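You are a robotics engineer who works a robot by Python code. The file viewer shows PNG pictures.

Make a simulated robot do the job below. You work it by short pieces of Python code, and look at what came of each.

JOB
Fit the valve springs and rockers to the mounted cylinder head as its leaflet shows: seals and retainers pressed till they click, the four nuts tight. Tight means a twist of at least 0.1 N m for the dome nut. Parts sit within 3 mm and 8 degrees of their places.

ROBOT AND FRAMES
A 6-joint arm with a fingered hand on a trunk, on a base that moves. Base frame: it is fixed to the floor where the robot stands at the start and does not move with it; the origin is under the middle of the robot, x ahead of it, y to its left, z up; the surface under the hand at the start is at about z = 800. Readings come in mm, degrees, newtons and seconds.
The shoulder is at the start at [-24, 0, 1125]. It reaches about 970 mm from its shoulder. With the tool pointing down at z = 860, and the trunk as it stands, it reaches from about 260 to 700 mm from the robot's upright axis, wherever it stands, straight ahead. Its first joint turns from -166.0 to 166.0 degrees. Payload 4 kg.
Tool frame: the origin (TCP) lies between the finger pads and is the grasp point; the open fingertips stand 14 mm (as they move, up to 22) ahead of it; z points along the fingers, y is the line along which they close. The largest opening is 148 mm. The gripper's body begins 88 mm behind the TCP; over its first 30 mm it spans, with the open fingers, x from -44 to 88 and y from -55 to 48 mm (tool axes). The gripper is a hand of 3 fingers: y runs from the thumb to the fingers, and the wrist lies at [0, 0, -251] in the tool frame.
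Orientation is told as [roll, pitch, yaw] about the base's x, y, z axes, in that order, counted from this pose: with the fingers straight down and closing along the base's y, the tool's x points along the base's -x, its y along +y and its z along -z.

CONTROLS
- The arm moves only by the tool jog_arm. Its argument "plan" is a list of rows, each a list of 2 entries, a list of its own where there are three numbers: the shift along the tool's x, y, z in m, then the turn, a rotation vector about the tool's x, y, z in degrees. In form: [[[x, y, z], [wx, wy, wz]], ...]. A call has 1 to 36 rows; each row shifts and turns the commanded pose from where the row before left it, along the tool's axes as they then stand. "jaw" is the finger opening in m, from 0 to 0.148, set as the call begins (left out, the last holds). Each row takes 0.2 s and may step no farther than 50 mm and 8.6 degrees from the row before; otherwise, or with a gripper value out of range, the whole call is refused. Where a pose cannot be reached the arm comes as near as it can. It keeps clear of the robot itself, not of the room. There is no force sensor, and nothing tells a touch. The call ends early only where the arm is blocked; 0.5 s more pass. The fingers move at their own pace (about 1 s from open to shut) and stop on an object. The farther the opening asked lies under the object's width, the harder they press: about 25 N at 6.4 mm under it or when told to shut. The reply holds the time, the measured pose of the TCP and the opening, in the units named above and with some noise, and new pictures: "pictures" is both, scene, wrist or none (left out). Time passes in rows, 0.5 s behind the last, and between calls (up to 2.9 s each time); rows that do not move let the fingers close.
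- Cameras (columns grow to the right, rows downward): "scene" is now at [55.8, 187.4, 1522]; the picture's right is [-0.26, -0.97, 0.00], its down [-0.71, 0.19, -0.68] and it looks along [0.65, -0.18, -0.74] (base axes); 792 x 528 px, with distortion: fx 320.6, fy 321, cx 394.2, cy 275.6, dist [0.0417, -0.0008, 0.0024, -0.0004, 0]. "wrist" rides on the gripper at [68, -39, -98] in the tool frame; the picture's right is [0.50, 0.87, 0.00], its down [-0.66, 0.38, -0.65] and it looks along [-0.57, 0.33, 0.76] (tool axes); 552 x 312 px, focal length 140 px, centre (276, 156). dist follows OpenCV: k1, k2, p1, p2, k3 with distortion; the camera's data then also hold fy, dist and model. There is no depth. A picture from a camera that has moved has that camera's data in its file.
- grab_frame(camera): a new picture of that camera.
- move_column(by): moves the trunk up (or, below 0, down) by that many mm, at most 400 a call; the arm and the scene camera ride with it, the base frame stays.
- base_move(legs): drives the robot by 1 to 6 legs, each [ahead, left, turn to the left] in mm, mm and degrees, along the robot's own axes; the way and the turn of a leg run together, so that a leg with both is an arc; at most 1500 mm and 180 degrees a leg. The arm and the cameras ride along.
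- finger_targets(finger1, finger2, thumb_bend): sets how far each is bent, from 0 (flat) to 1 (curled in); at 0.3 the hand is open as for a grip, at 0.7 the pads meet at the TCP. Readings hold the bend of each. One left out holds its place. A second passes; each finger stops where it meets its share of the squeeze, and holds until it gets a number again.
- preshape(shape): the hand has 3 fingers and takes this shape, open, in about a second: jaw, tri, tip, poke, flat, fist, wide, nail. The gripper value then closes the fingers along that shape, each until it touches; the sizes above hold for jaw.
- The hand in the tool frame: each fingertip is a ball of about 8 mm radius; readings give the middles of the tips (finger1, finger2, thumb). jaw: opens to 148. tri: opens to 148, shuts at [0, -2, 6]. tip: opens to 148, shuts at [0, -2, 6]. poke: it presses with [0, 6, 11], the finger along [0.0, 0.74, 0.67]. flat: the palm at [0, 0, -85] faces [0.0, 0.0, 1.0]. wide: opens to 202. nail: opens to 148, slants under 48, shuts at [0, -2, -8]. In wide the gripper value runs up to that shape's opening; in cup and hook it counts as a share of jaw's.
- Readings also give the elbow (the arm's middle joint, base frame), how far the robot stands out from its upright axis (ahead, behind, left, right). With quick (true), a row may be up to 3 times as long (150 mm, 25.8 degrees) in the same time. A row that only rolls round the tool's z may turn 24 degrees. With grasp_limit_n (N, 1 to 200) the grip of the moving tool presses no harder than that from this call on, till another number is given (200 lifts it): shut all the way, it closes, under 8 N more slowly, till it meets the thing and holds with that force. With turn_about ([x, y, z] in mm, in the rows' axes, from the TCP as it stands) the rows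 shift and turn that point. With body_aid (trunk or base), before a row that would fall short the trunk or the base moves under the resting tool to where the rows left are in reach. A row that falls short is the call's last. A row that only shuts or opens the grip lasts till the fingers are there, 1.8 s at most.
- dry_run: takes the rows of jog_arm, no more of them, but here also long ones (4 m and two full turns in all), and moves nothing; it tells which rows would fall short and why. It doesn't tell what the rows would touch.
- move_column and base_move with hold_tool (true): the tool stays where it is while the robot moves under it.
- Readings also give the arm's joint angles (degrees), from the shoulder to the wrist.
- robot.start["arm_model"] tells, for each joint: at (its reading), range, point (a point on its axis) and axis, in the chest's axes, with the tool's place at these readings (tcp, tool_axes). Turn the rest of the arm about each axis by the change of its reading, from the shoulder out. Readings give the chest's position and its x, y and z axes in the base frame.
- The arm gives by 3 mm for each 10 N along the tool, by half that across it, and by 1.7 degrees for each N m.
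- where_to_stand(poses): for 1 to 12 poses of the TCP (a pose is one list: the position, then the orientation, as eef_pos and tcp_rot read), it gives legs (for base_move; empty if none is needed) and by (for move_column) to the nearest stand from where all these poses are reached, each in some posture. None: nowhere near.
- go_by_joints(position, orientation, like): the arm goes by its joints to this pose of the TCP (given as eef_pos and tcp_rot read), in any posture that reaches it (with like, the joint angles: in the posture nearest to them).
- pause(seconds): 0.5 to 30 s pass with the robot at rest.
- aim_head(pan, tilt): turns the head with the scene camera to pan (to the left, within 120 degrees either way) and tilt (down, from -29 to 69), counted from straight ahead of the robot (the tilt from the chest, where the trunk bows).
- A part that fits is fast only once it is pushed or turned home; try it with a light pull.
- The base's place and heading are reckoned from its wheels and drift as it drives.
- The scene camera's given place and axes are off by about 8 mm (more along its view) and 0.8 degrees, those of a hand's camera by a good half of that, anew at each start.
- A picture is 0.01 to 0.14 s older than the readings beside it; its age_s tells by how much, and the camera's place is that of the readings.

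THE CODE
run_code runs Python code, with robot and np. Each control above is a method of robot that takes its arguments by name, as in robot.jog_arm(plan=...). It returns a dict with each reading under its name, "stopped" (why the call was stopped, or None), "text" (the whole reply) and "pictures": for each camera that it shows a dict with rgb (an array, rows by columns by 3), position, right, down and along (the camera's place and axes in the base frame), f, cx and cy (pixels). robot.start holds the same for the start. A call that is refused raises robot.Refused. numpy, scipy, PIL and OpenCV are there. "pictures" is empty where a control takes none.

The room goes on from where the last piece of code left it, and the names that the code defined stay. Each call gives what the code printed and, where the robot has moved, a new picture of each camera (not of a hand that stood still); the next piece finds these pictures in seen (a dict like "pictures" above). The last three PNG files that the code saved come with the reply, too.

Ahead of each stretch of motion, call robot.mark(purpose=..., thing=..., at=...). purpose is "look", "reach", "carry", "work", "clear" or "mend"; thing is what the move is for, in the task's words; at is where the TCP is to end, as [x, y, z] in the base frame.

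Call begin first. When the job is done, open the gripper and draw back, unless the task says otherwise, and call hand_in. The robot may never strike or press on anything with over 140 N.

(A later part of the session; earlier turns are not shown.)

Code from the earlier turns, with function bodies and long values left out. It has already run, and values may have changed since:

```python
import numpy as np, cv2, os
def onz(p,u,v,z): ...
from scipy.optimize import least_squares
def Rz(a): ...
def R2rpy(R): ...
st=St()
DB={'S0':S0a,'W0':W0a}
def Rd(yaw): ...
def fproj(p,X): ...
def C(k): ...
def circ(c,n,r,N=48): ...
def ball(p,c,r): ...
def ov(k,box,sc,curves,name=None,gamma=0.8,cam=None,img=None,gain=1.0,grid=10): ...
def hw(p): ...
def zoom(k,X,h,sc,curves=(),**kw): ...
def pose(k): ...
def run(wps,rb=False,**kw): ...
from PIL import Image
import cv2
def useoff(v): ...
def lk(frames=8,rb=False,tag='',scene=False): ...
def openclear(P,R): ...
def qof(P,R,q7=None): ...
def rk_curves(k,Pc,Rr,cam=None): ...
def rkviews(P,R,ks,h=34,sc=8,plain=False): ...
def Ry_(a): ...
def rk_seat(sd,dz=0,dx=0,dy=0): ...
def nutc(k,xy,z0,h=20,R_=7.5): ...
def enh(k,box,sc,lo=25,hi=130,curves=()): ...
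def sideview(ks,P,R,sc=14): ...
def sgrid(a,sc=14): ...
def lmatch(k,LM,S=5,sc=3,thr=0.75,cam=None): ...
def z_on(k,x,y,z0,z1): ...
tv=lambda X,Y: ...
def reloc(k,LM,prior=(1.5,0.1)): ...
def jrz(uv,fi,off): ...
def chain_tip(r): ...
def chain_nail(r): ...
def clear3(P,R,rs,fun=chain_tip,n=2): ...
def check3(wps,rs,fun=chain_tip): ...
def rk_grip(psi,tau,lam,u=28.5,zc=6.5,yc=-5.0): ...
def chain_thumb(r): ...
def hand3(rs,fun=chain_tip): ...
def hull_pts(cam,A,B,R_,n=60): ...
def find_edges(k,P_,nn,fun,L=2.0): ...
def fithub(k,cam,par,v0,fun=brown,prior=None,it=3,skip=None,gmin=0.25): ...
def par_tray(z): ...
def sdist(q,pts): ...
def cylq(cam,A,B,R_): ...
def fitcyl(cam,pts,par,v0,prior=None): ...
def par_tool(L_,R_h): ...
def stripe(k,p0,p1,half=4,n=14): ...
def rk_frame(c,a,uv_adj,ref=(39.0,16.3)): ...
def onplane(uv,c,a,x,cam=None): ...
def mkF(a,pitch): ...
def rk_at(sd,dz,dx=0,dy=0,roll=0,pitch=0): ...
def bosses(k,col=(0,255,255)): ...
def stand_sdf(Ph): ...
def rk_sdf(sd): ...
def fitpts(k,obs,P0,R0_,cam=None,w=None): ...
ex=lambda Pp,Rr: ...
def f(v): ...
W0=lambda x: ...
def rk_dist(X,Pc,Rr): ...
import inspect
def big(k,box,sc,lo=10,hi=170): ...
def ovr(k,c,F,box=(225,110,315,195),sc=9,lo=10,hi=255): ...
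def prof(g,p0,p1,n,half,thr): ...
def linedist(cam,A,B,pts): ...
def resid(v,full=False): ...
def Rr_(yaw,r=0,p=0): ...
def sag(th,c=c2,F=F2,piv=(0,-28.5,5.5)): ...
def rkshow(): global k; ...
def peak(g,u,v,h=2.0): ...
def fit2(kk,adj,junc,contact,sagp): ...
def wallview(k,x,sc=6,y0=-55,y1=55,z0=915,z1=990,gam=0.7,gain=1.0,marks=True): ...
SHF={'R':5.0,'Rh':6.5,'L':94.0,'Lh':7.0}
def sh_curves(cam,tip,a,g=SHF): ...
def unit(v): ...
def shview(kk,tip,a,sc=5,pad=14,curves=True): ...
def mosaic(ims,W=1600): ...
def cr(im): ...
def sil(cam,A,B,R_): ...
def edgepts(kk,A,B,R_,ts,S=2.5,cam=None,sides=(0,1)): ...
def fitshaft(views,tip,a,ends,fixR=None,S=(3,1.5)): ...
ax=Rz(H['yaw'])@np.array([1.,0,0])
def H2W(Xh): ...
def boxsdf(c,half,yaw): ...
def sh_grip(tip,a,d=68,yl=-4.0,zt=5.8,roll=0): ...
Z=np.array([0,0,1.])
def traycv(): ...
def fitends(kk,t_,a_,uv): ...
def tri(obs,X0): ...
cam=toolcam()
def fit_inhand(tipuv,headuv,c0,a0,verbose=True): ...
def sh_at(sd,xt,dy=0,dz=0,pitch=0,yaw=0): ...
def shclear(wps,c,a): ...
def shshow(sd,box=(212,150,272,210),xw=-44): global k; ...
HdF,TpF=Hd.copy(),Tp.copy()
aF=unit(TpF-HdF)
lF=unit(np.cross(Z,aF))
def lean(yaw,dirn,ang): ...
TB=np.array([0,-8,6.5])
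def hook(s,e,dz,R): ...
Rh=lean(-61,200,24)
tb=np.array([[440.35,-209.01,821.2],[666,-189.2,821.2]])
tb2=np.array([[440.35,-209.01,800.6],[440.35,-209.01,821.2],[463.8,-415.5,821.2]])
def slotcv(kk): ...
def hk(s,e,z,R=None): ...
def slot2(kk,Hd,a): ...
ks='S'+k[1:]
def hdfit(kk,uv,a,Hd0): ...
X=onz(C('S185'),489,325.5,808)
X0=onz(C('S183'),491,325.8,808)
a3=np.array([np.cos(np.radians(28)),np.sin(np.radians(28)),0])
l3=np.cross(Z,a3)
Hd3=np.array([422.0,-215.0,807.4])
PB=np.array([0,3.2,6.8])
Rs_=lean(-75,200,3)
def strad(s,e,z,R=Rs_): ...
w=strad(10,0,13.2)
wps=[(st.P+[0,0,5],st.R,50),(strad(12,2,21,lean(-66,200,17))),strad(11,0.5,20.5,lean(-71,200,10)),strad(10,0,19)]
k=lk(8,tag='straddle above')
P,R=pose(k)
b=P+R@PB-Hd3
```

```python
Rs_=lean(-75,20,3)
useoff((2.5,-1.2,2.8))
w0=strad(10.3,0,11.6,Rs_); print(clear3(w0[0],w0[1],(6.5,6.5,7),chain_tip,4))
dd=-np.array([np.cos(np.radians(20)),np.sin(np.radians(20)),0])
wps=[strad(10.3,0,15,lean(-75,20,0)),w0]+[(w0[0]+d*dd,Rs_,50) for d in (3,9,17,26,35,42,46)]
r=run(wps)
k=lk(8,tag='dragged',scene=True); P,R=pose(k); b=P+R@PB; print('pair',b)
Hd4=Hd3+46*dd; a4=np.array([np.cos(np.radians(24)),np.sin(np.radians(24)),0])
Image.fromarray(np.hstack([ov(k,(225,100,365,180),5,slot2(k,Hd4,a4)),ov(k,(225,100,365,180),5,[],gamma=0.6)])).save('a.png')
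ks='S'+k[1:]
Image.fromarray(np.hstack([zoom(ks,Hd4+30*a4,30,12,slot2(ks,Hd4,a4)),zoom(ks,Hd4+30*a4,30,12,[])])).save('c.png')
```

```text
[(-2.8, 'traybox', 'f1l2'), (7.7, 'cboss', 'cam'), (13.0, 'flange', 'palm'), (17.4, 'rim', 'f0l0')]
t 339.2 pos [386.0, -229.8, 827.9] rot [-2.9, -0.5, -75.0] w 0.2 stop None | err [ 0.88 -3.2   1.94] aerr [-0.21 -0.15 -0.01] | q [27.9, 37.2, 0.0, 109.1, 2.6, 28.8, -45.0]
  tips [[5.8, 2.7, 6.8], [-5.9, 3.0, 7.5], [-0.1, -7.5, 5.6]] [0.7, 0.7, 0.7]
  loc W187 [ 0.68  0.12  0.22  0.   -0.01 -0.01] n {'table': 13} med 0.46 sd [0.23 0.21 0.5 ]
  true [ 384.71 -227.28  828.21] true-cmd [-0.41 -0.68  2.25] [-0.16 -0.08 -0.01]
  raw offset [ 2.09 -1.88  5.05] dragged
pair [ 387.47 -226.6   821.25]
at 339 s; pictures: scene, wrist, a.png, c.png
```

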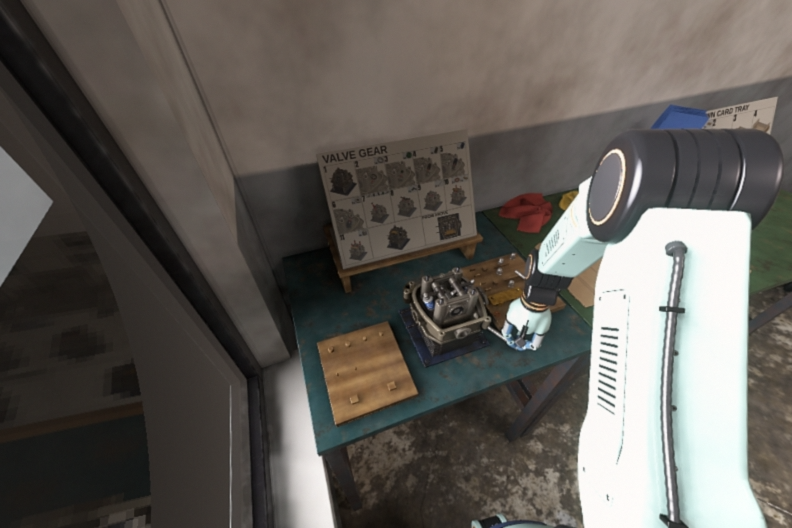

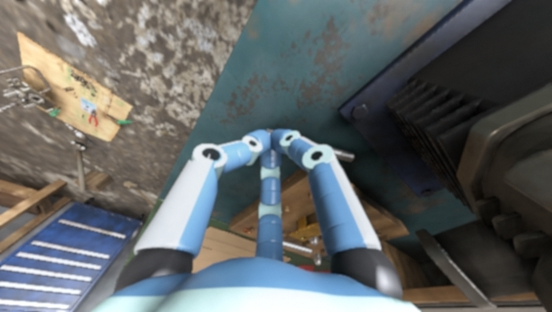

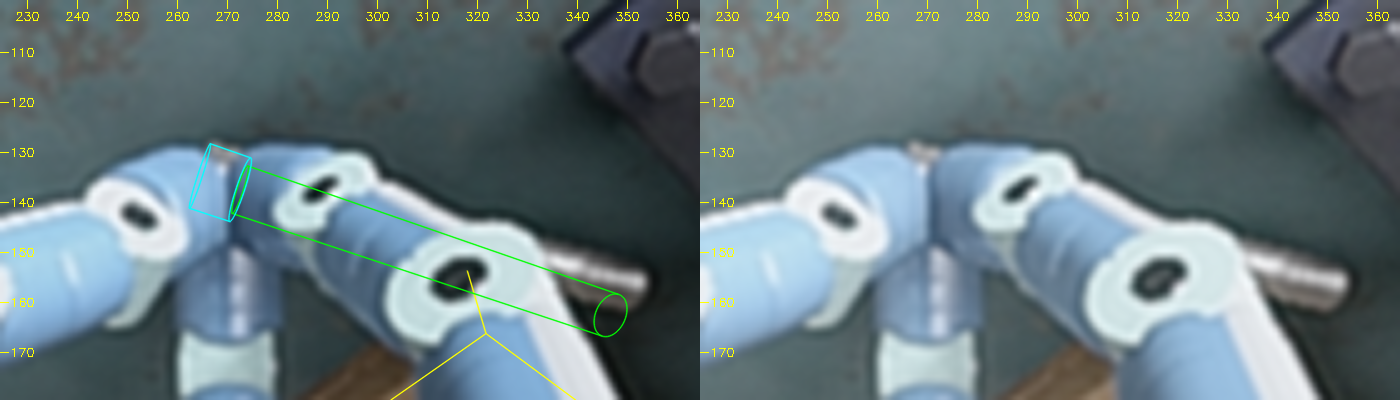

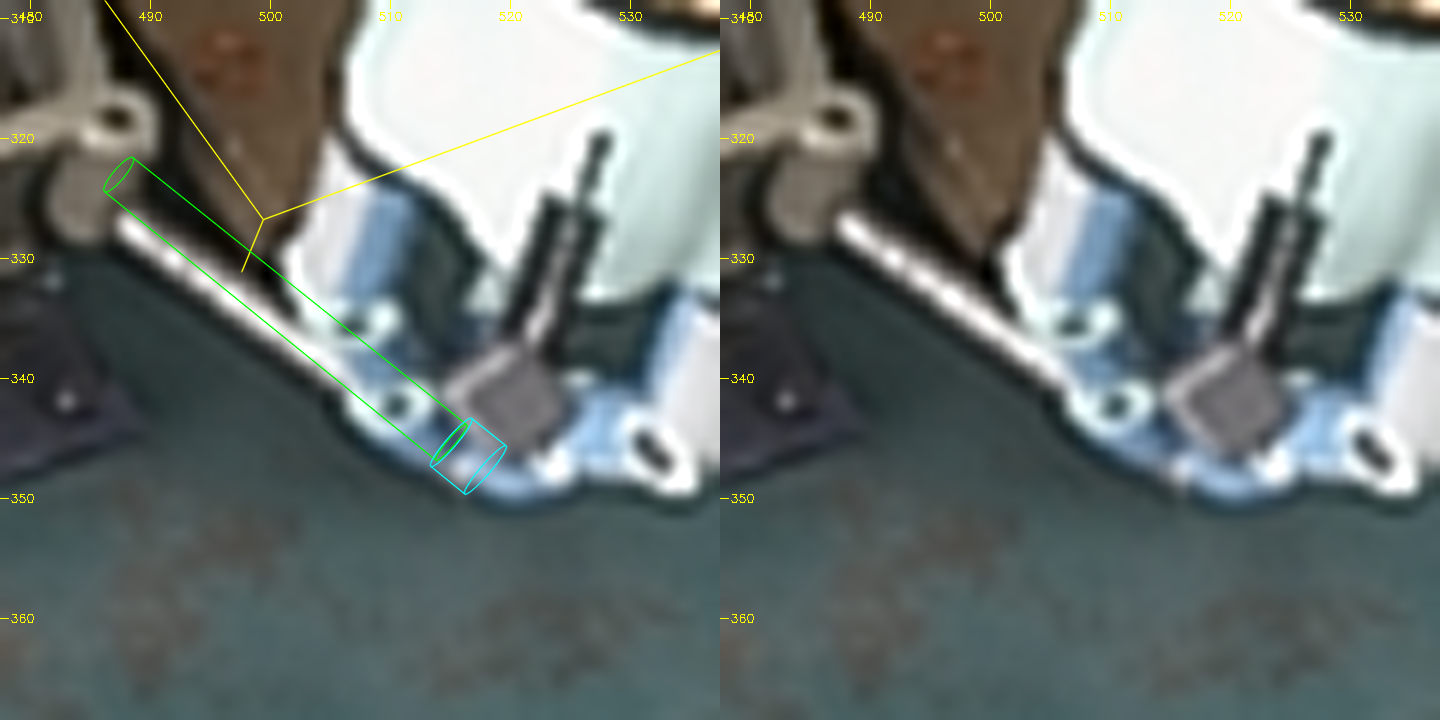

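```python
c=C(k); TpG=onz(c,350.5,156.5,805.6); HdG=hdfit(k,np.array([266.8,127.8]),Rz(29)@np.array([1.,0,0]),Hd4); print(TpG,HdG,np.linalg.norm(TpG-HdG)); aG=unit(TpG-HdG); print(np.degrees(np.arctan2(aG[1],aG[0])))
nk=[kk for kk in DB if kk.startswith('W') and DB[kk]['state'].get('shape')=='nail']
print([(kk,DB[kk]['state']['grip_width']) for kk in nk])
def tv(kk,box=(225,110,320,185),sc=8):
    im=ovr(kk,None,None,box,sc); 
    for tp in DB[kk]['state']['fingertips']:
        q=((fproj(cam,ball(cam,np.array(tp,float),8))-[box[0],box[1]]+.5)*sc).astype(np.int32); cv2.polylines(im,[q],False,(255,0,0),1,cv2.LINE_AA)
    return im
Image.fromarray(np.hstack([tv('W144'),tv('W143')])).save('a.png')
```

```text
[ 463.98 -184.16  805.6 ] [ 379.21 -230.27  807.4 ] 96.51815877619214
28.546185296188163
[('W8', 59.9), ('W9', 38.3), ('W10', 21.6), ('W11', 21.3), ('W12', 21.6), ('W13', 21.6), ('W14', 21.7), ('W15', 29.7), ('W16', 29.7), ('W38', 28.5), ('W39', 22.9), ('W40', 8.6), ('W41', 7.5), ('W42', 7.5), ('W43', 7.8), ('W44', 7.8), ('W45', 11.3), ('W46', 9.6), ('W47', 8.4), ('W48', 7.5), ('W49', 8.5), ('W50', 8.6), ('W51', 6.3), ('W52', 25.5), ('W53', 26.4), ('W54', 14.2), ('W55', 15.2), ('W56', 15.2), ('W57', 15.3), ('W58', 14.6), ('W59', 14.6), ('W60', 14.4), ('W61', 14.8), ('W62', 15.2), ('W63', 22.5), ('W64', 32.3), ('W65', 32.3), ('W66', 19.6), ('W67', 19.6), ('W68', 19.6), ('W69', 19.6), ('W70', 29.4), ('W71', 32.6), ('W72', 32.8), ('W73', 20.8), ('W74', 20.3), ('W75', 19.7), ('W76', 20.1), ('W77', 20.1), ('W78', 28.3), ('W79', 10.9), ('W80', 10.2), ('W81', 28.2), ('W82', 19.3), ('W83', 32.6), ('W84', 32.6), ('W85', 21.9), ('W86', 21.2), ('W87', 21.8), ('W88', 21.5), ('W89', 21.5), ('W90', 21.6), ('W91', 22.4), ('W105', 20.5), ('W106', 20.1), ('W107', 8.7), ('W108', 8.0),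 ('W109', 8.0), ('W110', 7.9), ('W111', 8.4), ('W112', 8.8), ('W113', 4.9), ('W114', 25.9), ('W115', 25.9), ('W116', 13.8), ('W117', 13.8), ('W118', 14.3), ('W119', 15.1), ('W120', 21.4), ('W121', 32.1), ('W122', 19.3), ('W123', 19.4), ('W124', 19.8), ('W125', 18.9), ('W126', 18.8), ('W127', 18.8), ('W128', 18.8), ('W129', 18.3), ('W130', 18.3), ('W131', 18.4), ('W132', 27.8), ('W133', 31.5), ('W134', 31.6), ('W135', 20.4), ('W136', 20.1), ('W137', 20.1), ('W138', 20.4), ('W139', 20.6), ('W140', 8.3), ('W141', 10.5), ('W142', 29.5), ('W143', 19.2), ('W144', 27.1)]
at 339 s; pictures: a.png
```

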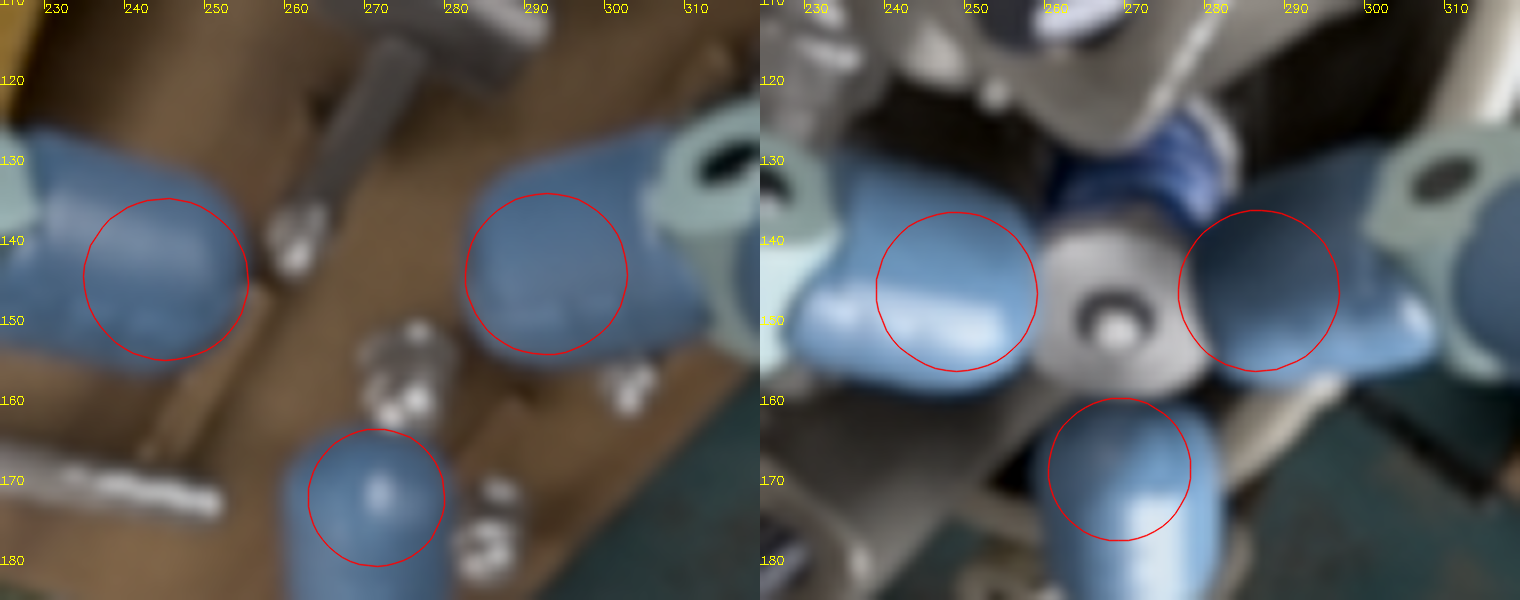

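```python
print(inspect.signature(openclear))
aG=unit([aG[0],aG[1],0]); 
tipG=HdG+97*aG; tipG[2]=805.6; aGs=unit(tipG-HdG)
def nail_grip(tip,a,d=67,yl=-3.5,z=803.0):
    yaw=np.degrees(np.arctan2(a[1],a[0])); R=Rd(yaw); P=tip-d*a-R@np.array([0,yl,0]); P[2]=z; return P,R
Pg,Rg2=nail_grip(tipG,aGs); print(Pg,R2rpy(Rg2))
for rr in (22,13): print(clear3(Pg,Rg2,(rr,)*3,chain_nail,4))
Po=np.array([384,-236,858.]); 
for yw in (-75,-60,-45): print(yw,clear3(Po,Rd(yw),(82,82,82),chain_tip,3))
print(qof(Pg,Rg2,-150))
```

```text
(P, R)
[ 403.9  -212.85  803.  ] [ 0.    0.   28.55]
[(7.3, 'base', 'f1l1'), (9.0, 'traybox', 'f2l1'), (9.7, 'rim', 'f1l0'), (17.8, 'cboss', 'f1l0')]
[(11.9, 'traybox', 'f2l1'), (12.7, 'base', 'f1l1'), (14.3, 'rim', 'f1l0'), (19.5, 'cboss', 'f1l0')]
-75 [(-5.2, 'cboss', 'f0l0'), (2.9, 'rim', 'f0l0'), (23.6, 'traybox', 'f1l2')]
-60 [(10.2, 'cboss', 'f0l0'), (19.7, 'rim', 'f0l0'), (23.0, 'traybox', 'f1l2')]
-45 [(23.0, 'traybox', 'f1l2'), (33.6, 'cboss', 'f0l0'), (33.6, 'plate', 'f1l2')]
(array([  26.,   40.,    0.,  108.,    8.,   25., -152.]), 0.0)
at 339 s; pictures: none, as the robot has not moved
```

```python
useoff((2.0,-1.5,2.5))
Po=np.array([386,-232,858.]); print(clear3(Po,Rd(-35),(82,82,82),chain_tip,3))
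wps=[(st.P+[0,0,8],st.R,50),(st.P+[0,-1,17],lean(-68,20,1),50),(np.array([385,-230,849.]),Rd(-52),50),(Po,Rd(-35),50)]
r=run(wps)
r=robot.preshape(shape='nail'); st.last=r
r=run([(Po,Rd(-35),50)],hold=1,jaw=0.030,grasp_limit_n=200)
wps=[(np.array([390,-227,852.]),Rd(-15),50),(np.array([396,-221,842.]),Rd(6),50),(Pg+[-2,-2,26],Rd(22),50),(Pg+[0,0,14],Rg2,50)]
check3(wps,(23,23,23),chain_nail)
r=run(wps)
k=lk(10,tag='nail above shaft'); P,R=pose(k)
def shpair(kk,tip,a,box=(205,85,320,205),sc=7): return np.hstack([ov(kk,box,sc,sh_curves(C(kk),tip,a)),ov(kk,box,sc,[],gamma=0.7)])
Image.fromarray(shpair(k,tipG,aGs)).save('a.png'); print('shaft in tool',R.T@(tipG-67*aGs-P),R.T@aGs)
```

```text
[(23.0, 'traybox', 'f1l2'), (28.2, 'plate', 'f1l2'), (44.0, 'cboss', 'palm')]
t 340.9 pos [386.4, -234.1, 857.2] rot [0.3, -0.1, -34.7] w 0.2 stop None | err [ 0.4 -2.1 -0.8] aerr [ 0.19 -0.25  0.3 ] | q [29.8, 33.1, 0.0, 110.5, 7.9, 29.9, -91.7]
  tips [[5.8, 2.7, 6.8], [-5.8, 2.8, 7.7], [-0.1, -7.5, 5.6]] [0.7, 0.7, 0.7]
t 344.7 pos [386.2, -234.1, 856.9] rot [0.2, 0.0, -34.8] w 30.5 stop None | err [ 0.2 -2.1 -1.1] aerr [ 0.16 -0.11  0.2 ] | q [29.8, 33.1, 0.0, 110.5, 7.9, 29.8, -91.5]
  tips [[19.7, 11.5, -7.6], [-19.8, 11.9, -8.0], [0.0, -23.0, -8.3]] [0.67, 0.67, 0.55]
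rows 4 min clear (9.2, 'rim', 'f1l0') at row 3
t 346.9 pos [404.6, -215.5, 814.9] rot [0.1, -0.1, 28.7] w 30.5 stop None | err [ 0.7  -2.65 -2.1 ] aerr [ 0.14 -0.04  0.15] | q [26.4, 39.0, 0.0, 108.2, 8.0, 26.2, -152.0]
  tips [[19.8, 12.2, -7.5], [-19.4, 10.8, -8.3], [0.0, -23.0, -8.3]] [0.67, 0.67, 0.55]
  loc W188 [-0.56  0.99 -0.2   0.01  0.01  0.01] n {'table': 11} med 1.4 sd [0.37 0.22 0.7 ]
  true [ 404.12 -213.69  815.54] true-cmd [ 0.22 -0.83 -1.46] [ 0.09 -0.03  0.29]
  raw offset [ 2.22 -2.33  1.04] nail above shaft
shaft in tool [-0.18 -2.67  8.7 ] [-1.   -0.01  0.02]
at 347 s; pictures: scene, wrist, a.png
```

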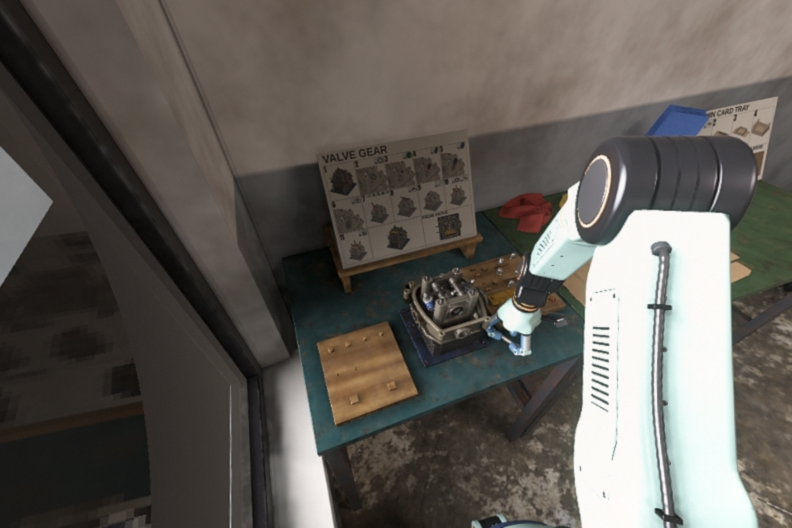

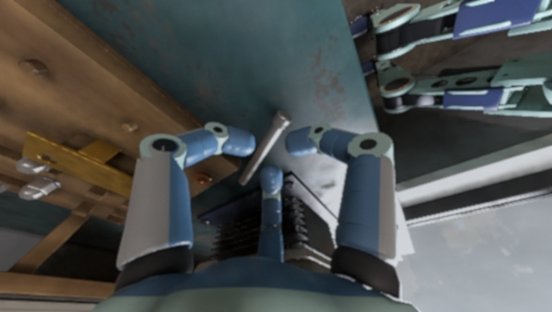

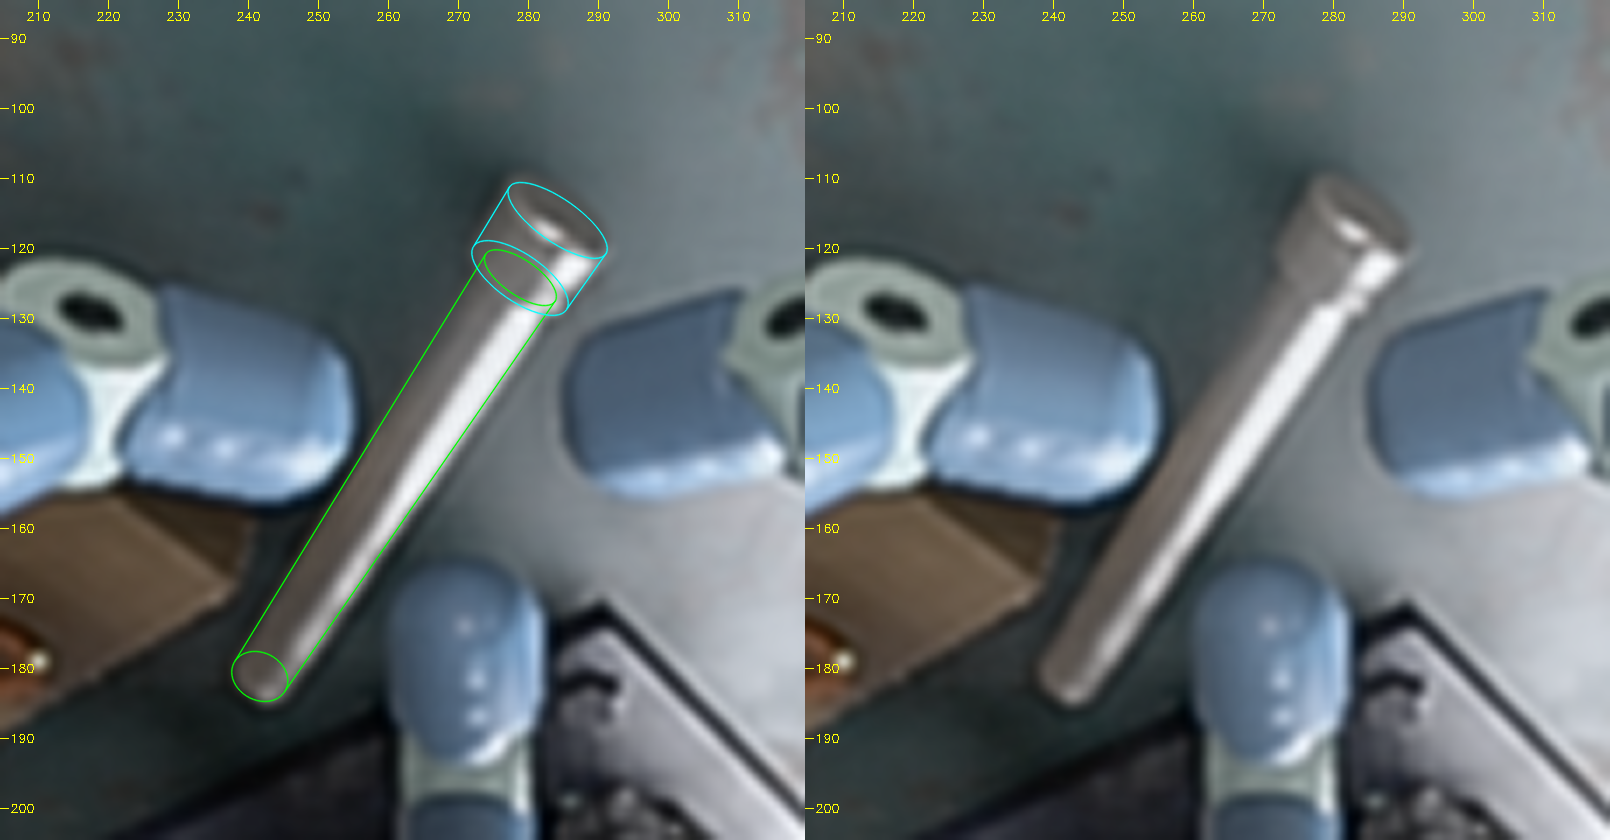

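```python
useoff((2.2,-2.0,2.2))
Pg,Rg2=nail_grip(tipG,aGs,67,-4.0,802.3)
r=run([(Pg+[0,0,5],Rg2,50),(Pg,Rg2,50)])
k=lk(8,tag='nail down'); P,R=pose(k); print('shaft in tool',R.T@(tipG-67*aGs-P))
Image.fromarray(shpair(k,tipG,aGs)).save('a.png')
```

```text
t 347.6 pos [405.6, -214.3, 799.6] rot [0.1, -0.1, 28.5] w 30.5 stop None | err [ 1.94 -1.88 -2.7 ] aerr [ 0.14 -0.04 -0.05] | q [26.3, 40.8, 0.0, 107.9, 8.4, 24.7, -152.3]
  tips [[19.8, 12.2, -7.5], [-19.4, 10.8, -8.3], [0.0, -23.0, -8.3]] [0.67, 0.67, 0.55]
  loc W189 [-1.24  1.31 -0.78  0.01  0.02  0.02] n {'table': 9} med 0.83 sd [0.29 0.19 0.6 ]
  true [ 404.22 -213.86  800.85] true-cmd [ 0.56 -1.44 -1.45] [ 0.13 -0.09  0.05]
  raw offset [ 2.76 -3.44  0.75] nail down
shaft in tool [-0.21 -2.46 -5.99]
at 348 s; pictures: scene, wrist, a.png
```

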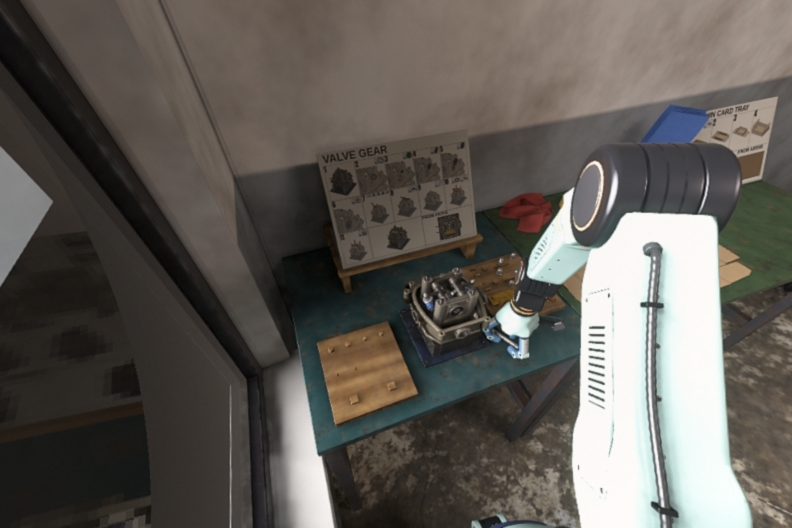

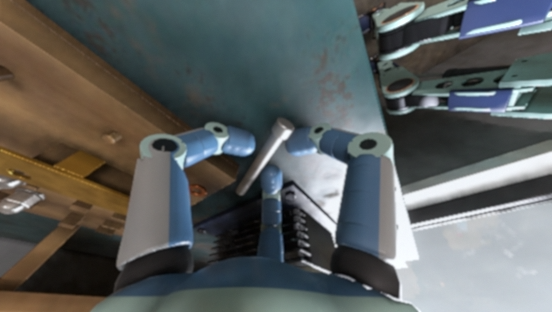

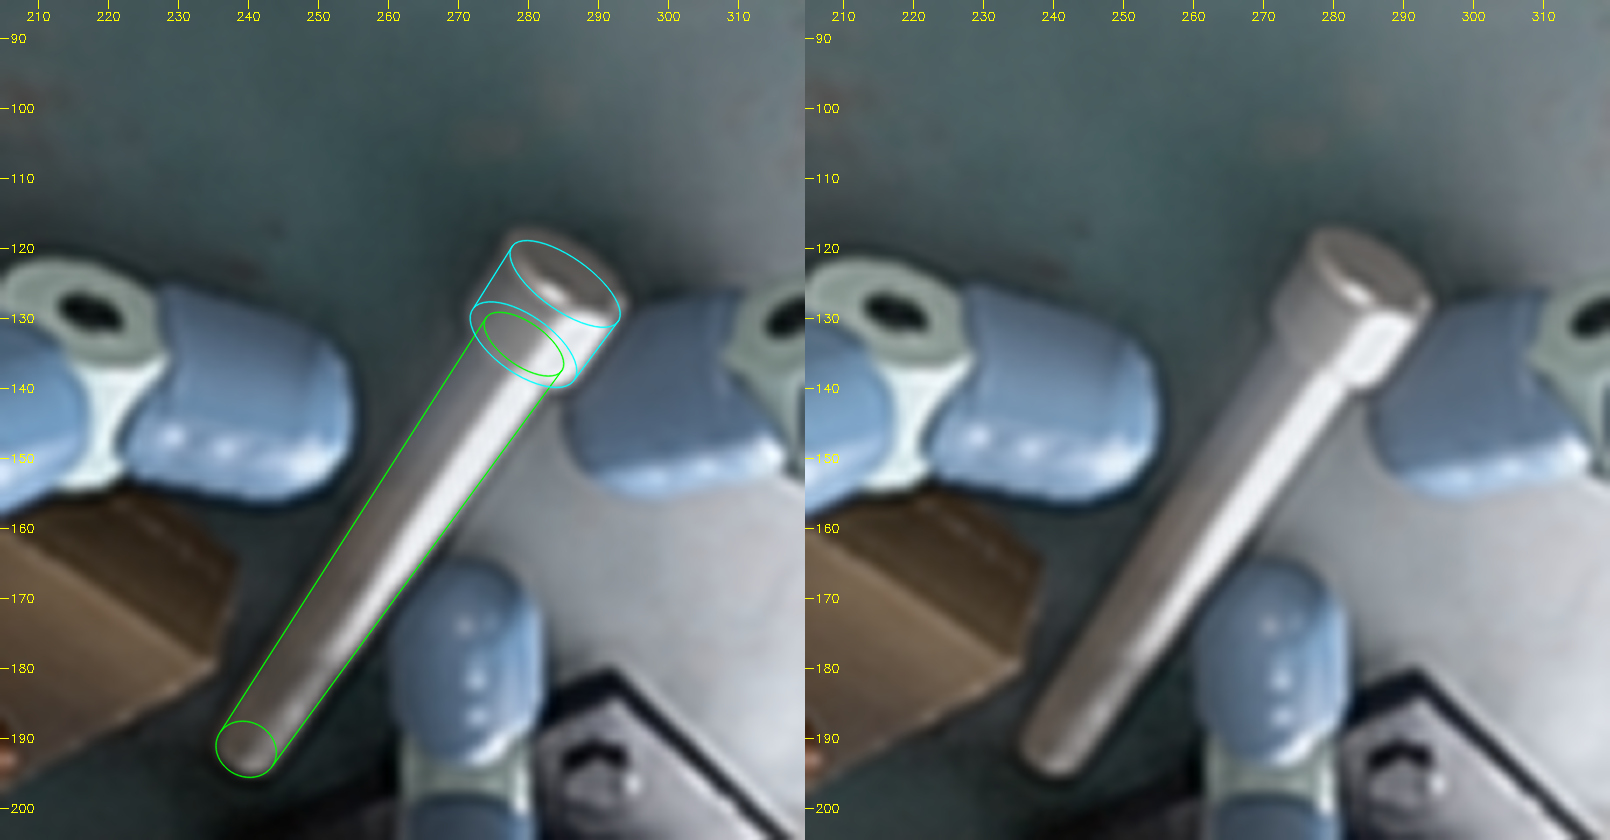

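```python
r=run([(Pg,Rg2,50)],hold=2,jaw=0.0,grasp_limit_n=5)
k=lk(8,tag='nail closed'); P,R=pose(k); print('shaft in tool',R.T@(tipG-67*aGs-P))
Image.fromarray(shpair(k,tipG,aGs)).save('a.png')
```

```text
t 349.3 pos [405.6, -214.4, 799.8] rot [0.1, -0.1, 28.5] w 10.8 stop None | err [ 1.94 -1.98 -2.5 ] aerr [ 0.14 -0.04 -0.05] | q [26.3, 40.8, 0.0, 107.9, 8.4, 24.7, -152.3]
  tips [[11.4, 7.0, -9.9], [-6.5, 4.6, -8.4], [0.0, -17.7, -8.3]] [0.72, 0.74, 0.59]
  loc W190 [-1.5   1.32 -0.71  0.02  0.02  0.01] n {'table': 9} med 1.78 sd [0.39 0.21 0.78]
  true [ 404.02 -213.88  801.12] true-cmd [ 0.36 -1.47 -1.18] [ 0.12 -0.12  0.04]
  raw offset [ 2.56 -3.47  1.02] nail closed
shaft in tool [-0.4  -2.53 -5.72]
at 349 s; pictures: scene, wrist, a.png
```

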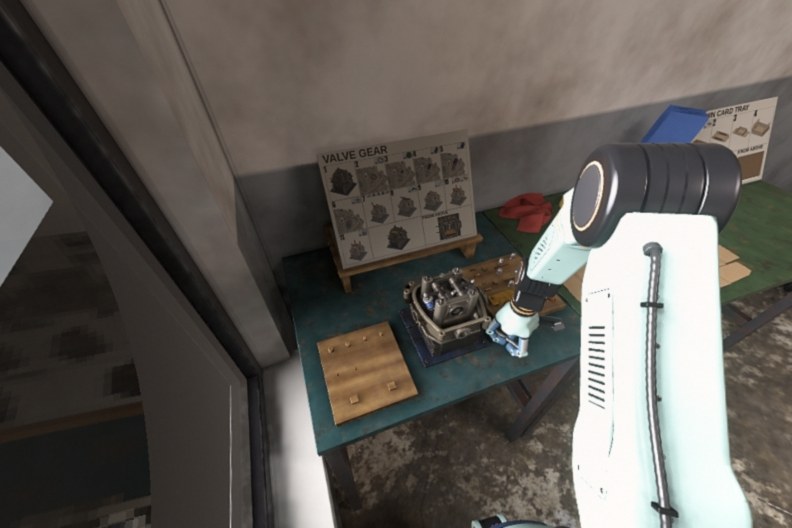

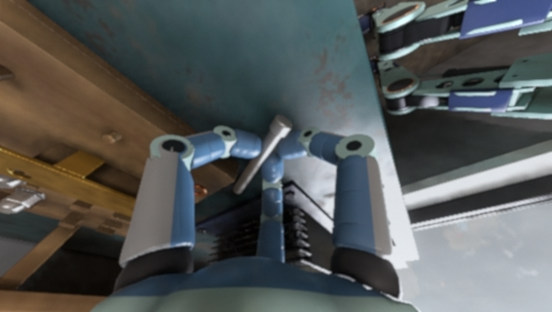

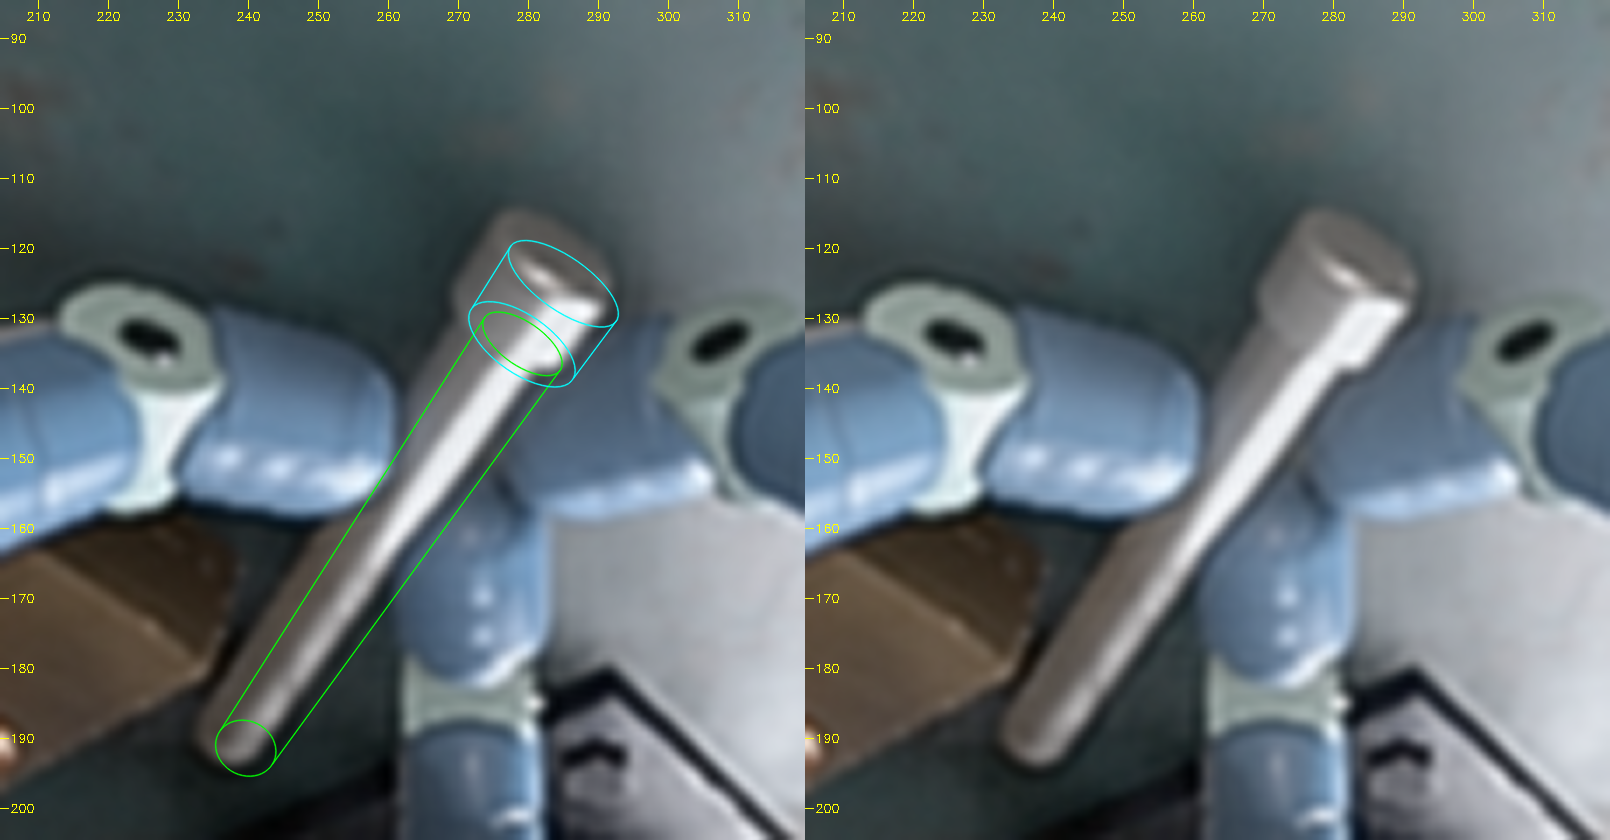

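```python
r=run([(Pg,Rg2,50)],hold=1,jaw=0.0,grasp_limit_n=9)
robot.mark(purpose="carry", thing="shaft", at=[float(x) for x in sh_grip(hw([-24,-22.8,956]),ax)[0]])
r=run([(Pg+[0,0,5],Rg2,50),(Pg+[-1,0,13],Rg2,50),(Pg+[-4,-1,22],Rg2,50),(Pg+[-8,-2,32],Rd(26),50)])
k=lk(8,tag='nail lifted')
b=(215,100,305,205)
Image.fromarray(np.hstack([ovr('W190',None,None,b,8,10,200),ovr(k,None,None,b,8,10,200)])).save('a.png')
```

```text
t 350.0 pos [405.6, -214.4, 799.7] rot [0.1, -0.1, 28.5] w 9.0 stop None | err [ 1.94 -1.98 -2.6 ] aerr [ 0.14 -0.04 -0.05] | q [26.3, 40.8, 0.0, 107.9, 8.4, 24.7, -152.3]
  tips [[8.8, 5.4, -9.8], [-3.2, 6.2, -8.8], [0.5, -15.3, -8.2]] [0.74, 0.75, 0.59]
t 351.2 pos [395.9, -216.0, 832.3] rot [-0.1, -0.3, 26.2] w 8.6 stop None | err [ 0.24 -1.58 -2.  ] aerr [ 0.04 -0.31  0.2 ] | q [27.2, 36.1, 0.0, 110.3, 8.0, 26.8, -150.4]
  tips [[8.0, 5.2, -9.8], [-3.2, 6.2, -8.8], [0.5, -15.3, -8.2]] [0.74, 0.75, 0.59]
  loc W191 [-0.11  0.96 -0.16  0.02  0.   -0.01] n {'table': 16} med 0.7 sd [0.33 0.22 0.59]
  true [ 395.83 -215.31  832.4 ] true-cmd [ 0.16 -0.9  -1.9 ] [ 0.03 -0.27  0.25]
  raw offset [ 2.36 -2.9   0.3 ] nail lifted
at 351 s; pictures: scene, wrist, a.png
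```

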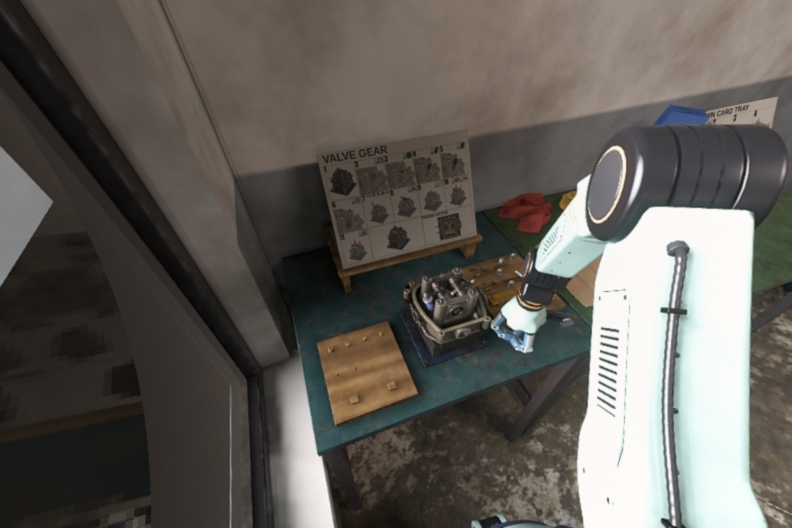

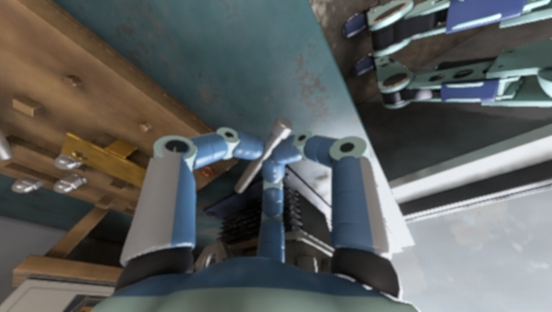

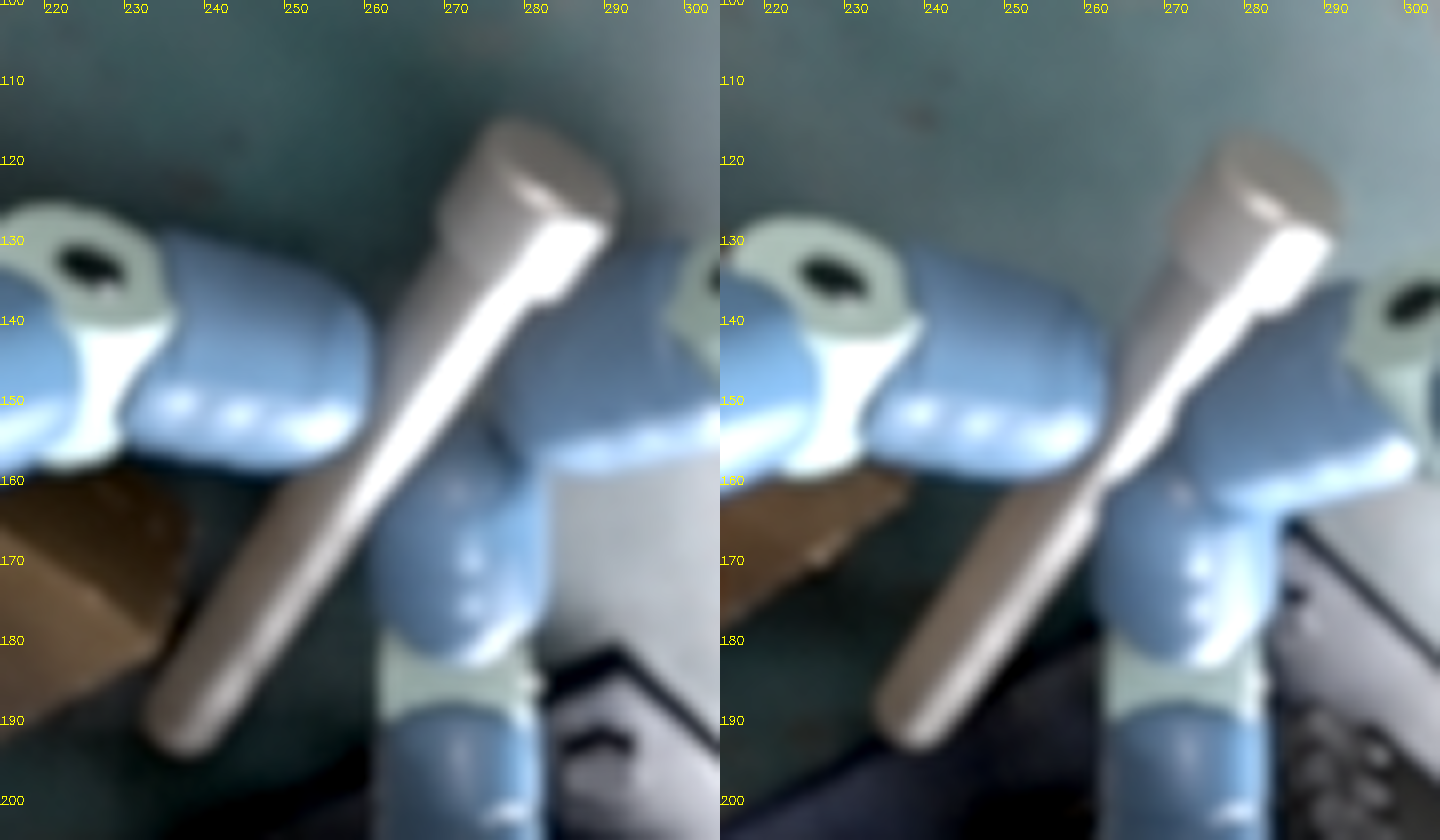

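```python
useoff((1.5,-2.5,0.5))
wps=[(np.array([389,-215,850.]),Rd(22),50),(np.array([381,-212,875.]),Rd(18),50),(np.array([374,-206,900.]),Rd(14),50),(np.array([368,-197,922.]),Rd(11),50),(np.array([364,-188,936.]),Rd(9),50)]
check3(wps,(9,7,15),chain_nail); print(shclear(wps,np.array([-67,-5,-4.]),np.array([-1.,0,0])))
r=run(wps)
k=lk(8,tag='nail carry')
Image.fromarray(np.hstack([ovr('W191',None,None,b,8,10,200),ovr(k,None,None,b,8,10,200)])).save('a.png')
```

```text
rows 5 min clear (16.7, 'cboss', 'f1l0') at row 2
[(np.float64(18.9), 'flange', 0), (np.float64(25.1), 'flange', 1), (np.float64(29.6), 'flange', 2), (np.float64(35.2), 'flange', 3)]
t 352.6 pos [364.7, -186.8, 936.4] rot [-0.2, -0.1, 9.1] w 8.5 stop None | err [0.7 1.2 0.4] aerr [-0.18 -0.13  0.1 ] | q [26.2, 19.3, 0.0, 118.2, 5.4, 35.7, -129.5]
  tips [[8.0, 5.2, -9.8], [-3.2, 6.2, -8.8], [0.5, -15.3, -8.2]] [0.74, 0.75, 0.59]
  loc W192 [-0.75  0.28 -1.77  0.    0.04  0.03] n {'table': 73} med 0.32 sd [0.33 0.33 0.31]
  true [ 364.26 -186.78  935.63] true-cmd [ 0.26  1.22 -0.37] [-0.18 -0.12  0.17]
  raw offset [ 1.76 -1.28  0.13] nail carry
at 353 s; pictures: scene, wrist, a.png
```

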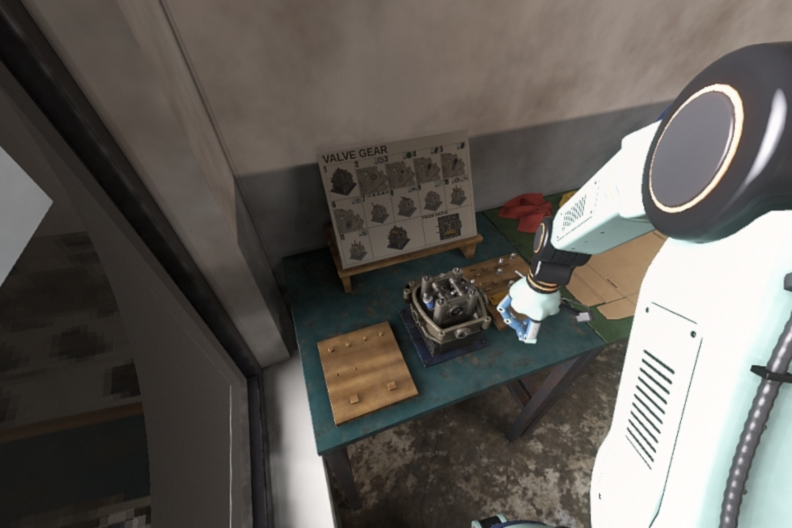

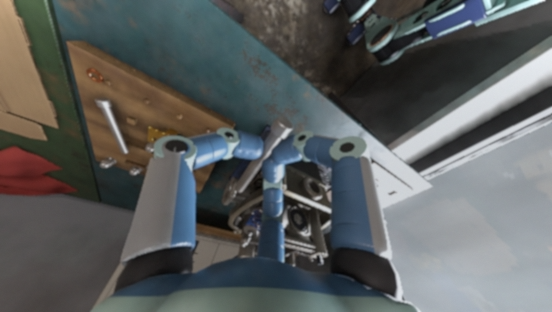

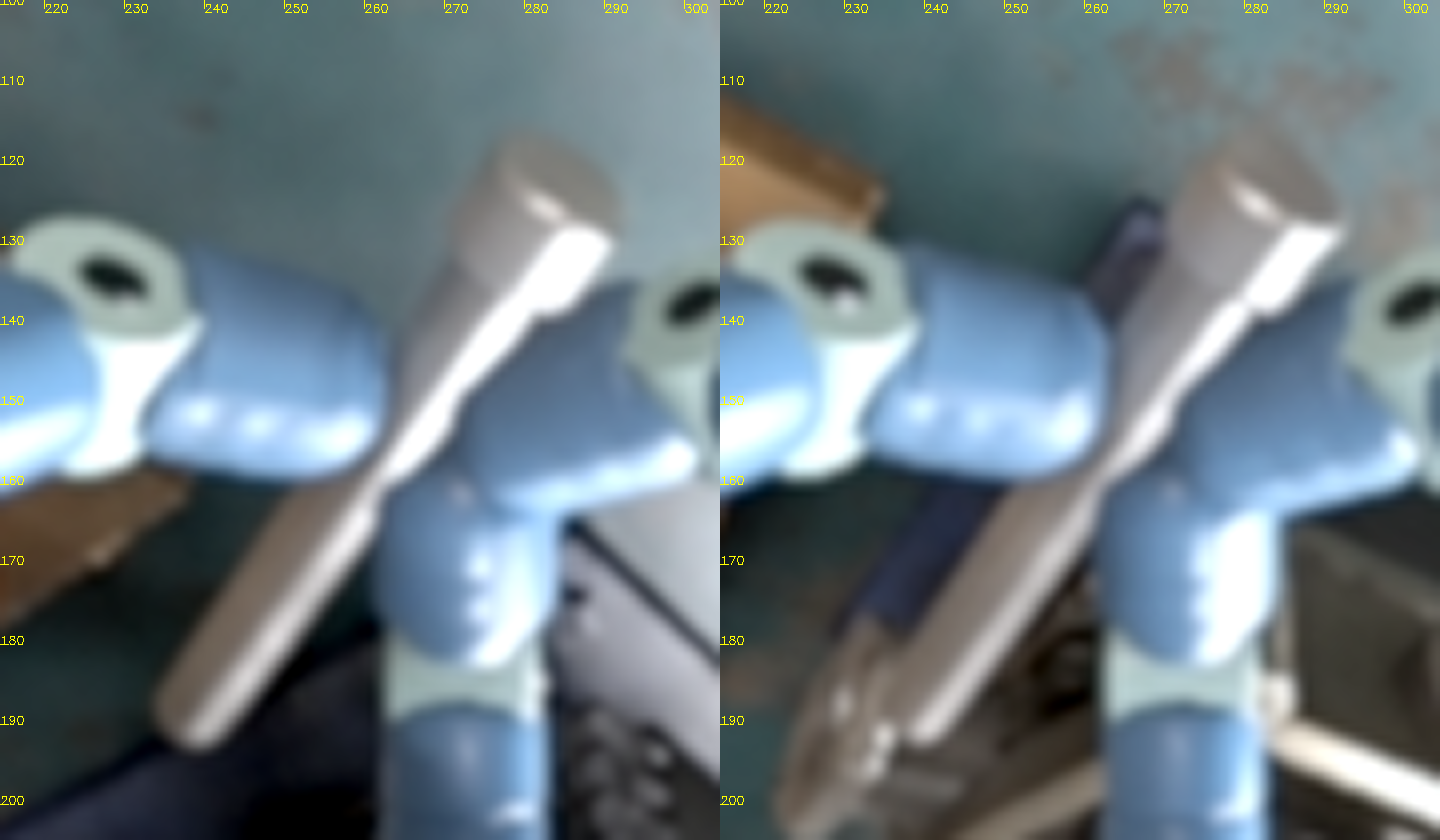

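```python
SHF.update(L=97.8,Lh=9.5,Rh=7.0)
P,R=pose('W189'); cA=R.T@(tipG-P); aA=R.T@aGs; print(cA,aA,fproj(cam,np.array([cA,cA-97.8*aA])))
def fit_inhand2(tipuv,headuv,gy,gz,sg=(0.6,1.0)):
    def f(v):
        t=v[:3]; a=unit([-1,v[3],v[4]]); g=t-(t[0]/a[0])*a
        return np.r_[(fproj(cam,t[None])[0]-tipuv)/0.3,(fproj(cam,(t-SHF['L']*a)[None])[0]-headuv)/0.4,(g[1]-gy)/sg[0],(g[2]-gz)/sg[1]]
    o=least_squares(f,[-67,-5,-4,0,0]); t=o.x[:3]; a=unit([-1,o.x[3],o.x[4]]); print(t,a.round(3),'grip',(t-(t[0]/a[0])*a).round(1),o.fun.round(1),np.sqrt(np.diag(np.linalg.inv(o.jac.T@o.jac))).round(3)); return t,a
fit_inhand2(np.array([239.5,191.5]),np.array([285.3,123.8]),-2.5,-6)
fit_inhand2(np.array([236.7,190.4]),np.array([282.5,121.3]),-5.5,-5.7)
cS1,aS1=fit_inhand2(np.array([238.4,189.1]),np.array([283.5,123.3]),-4.9,-5.7)
def ovs(kk,t,a,b=(215,100,305,205),sc=8): return ov(kk,b,sc,sh_curves(cam,t,a),cam=cam)
Image.fromarray(np.hstack([ovs('W191',cS1,aS1),ovs('W192',cS1,aS1)])).save('a.png')
```

```text
[-67.2   -2.53  -4.58] [-1.   -0.    0.02] [[239.73 191.47]
 [285.96 124.06]]
[-67.42  -2.7   -4.57] [-1.    0.    0.02] grip [ 0.  -2.8 -5.8] [ 0.1  0.   0.1  0.1 -0.4  0.2] [0.57 0.35 0.52 0.01 0.01]
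[-66.86  -6.17  -4.63] [-1.   -0.01  0.01] grip [ 0.  -5.7 -5.5] [ 0.1  0.   0.1  0.1 -0.3  0.2] [0.57 0.34 0.52 0.01 0.01]
[-67.01  -4.67  -2.24] [-1.   -0.    0.06] grip [ 0.  -4.7 -5.9] [-0.1 -0.  -0.1 -0.1  0.4 -0.2] [0.6  0.35 0.54 0.01 0.01]
at 353 s; pictures: a.png
```

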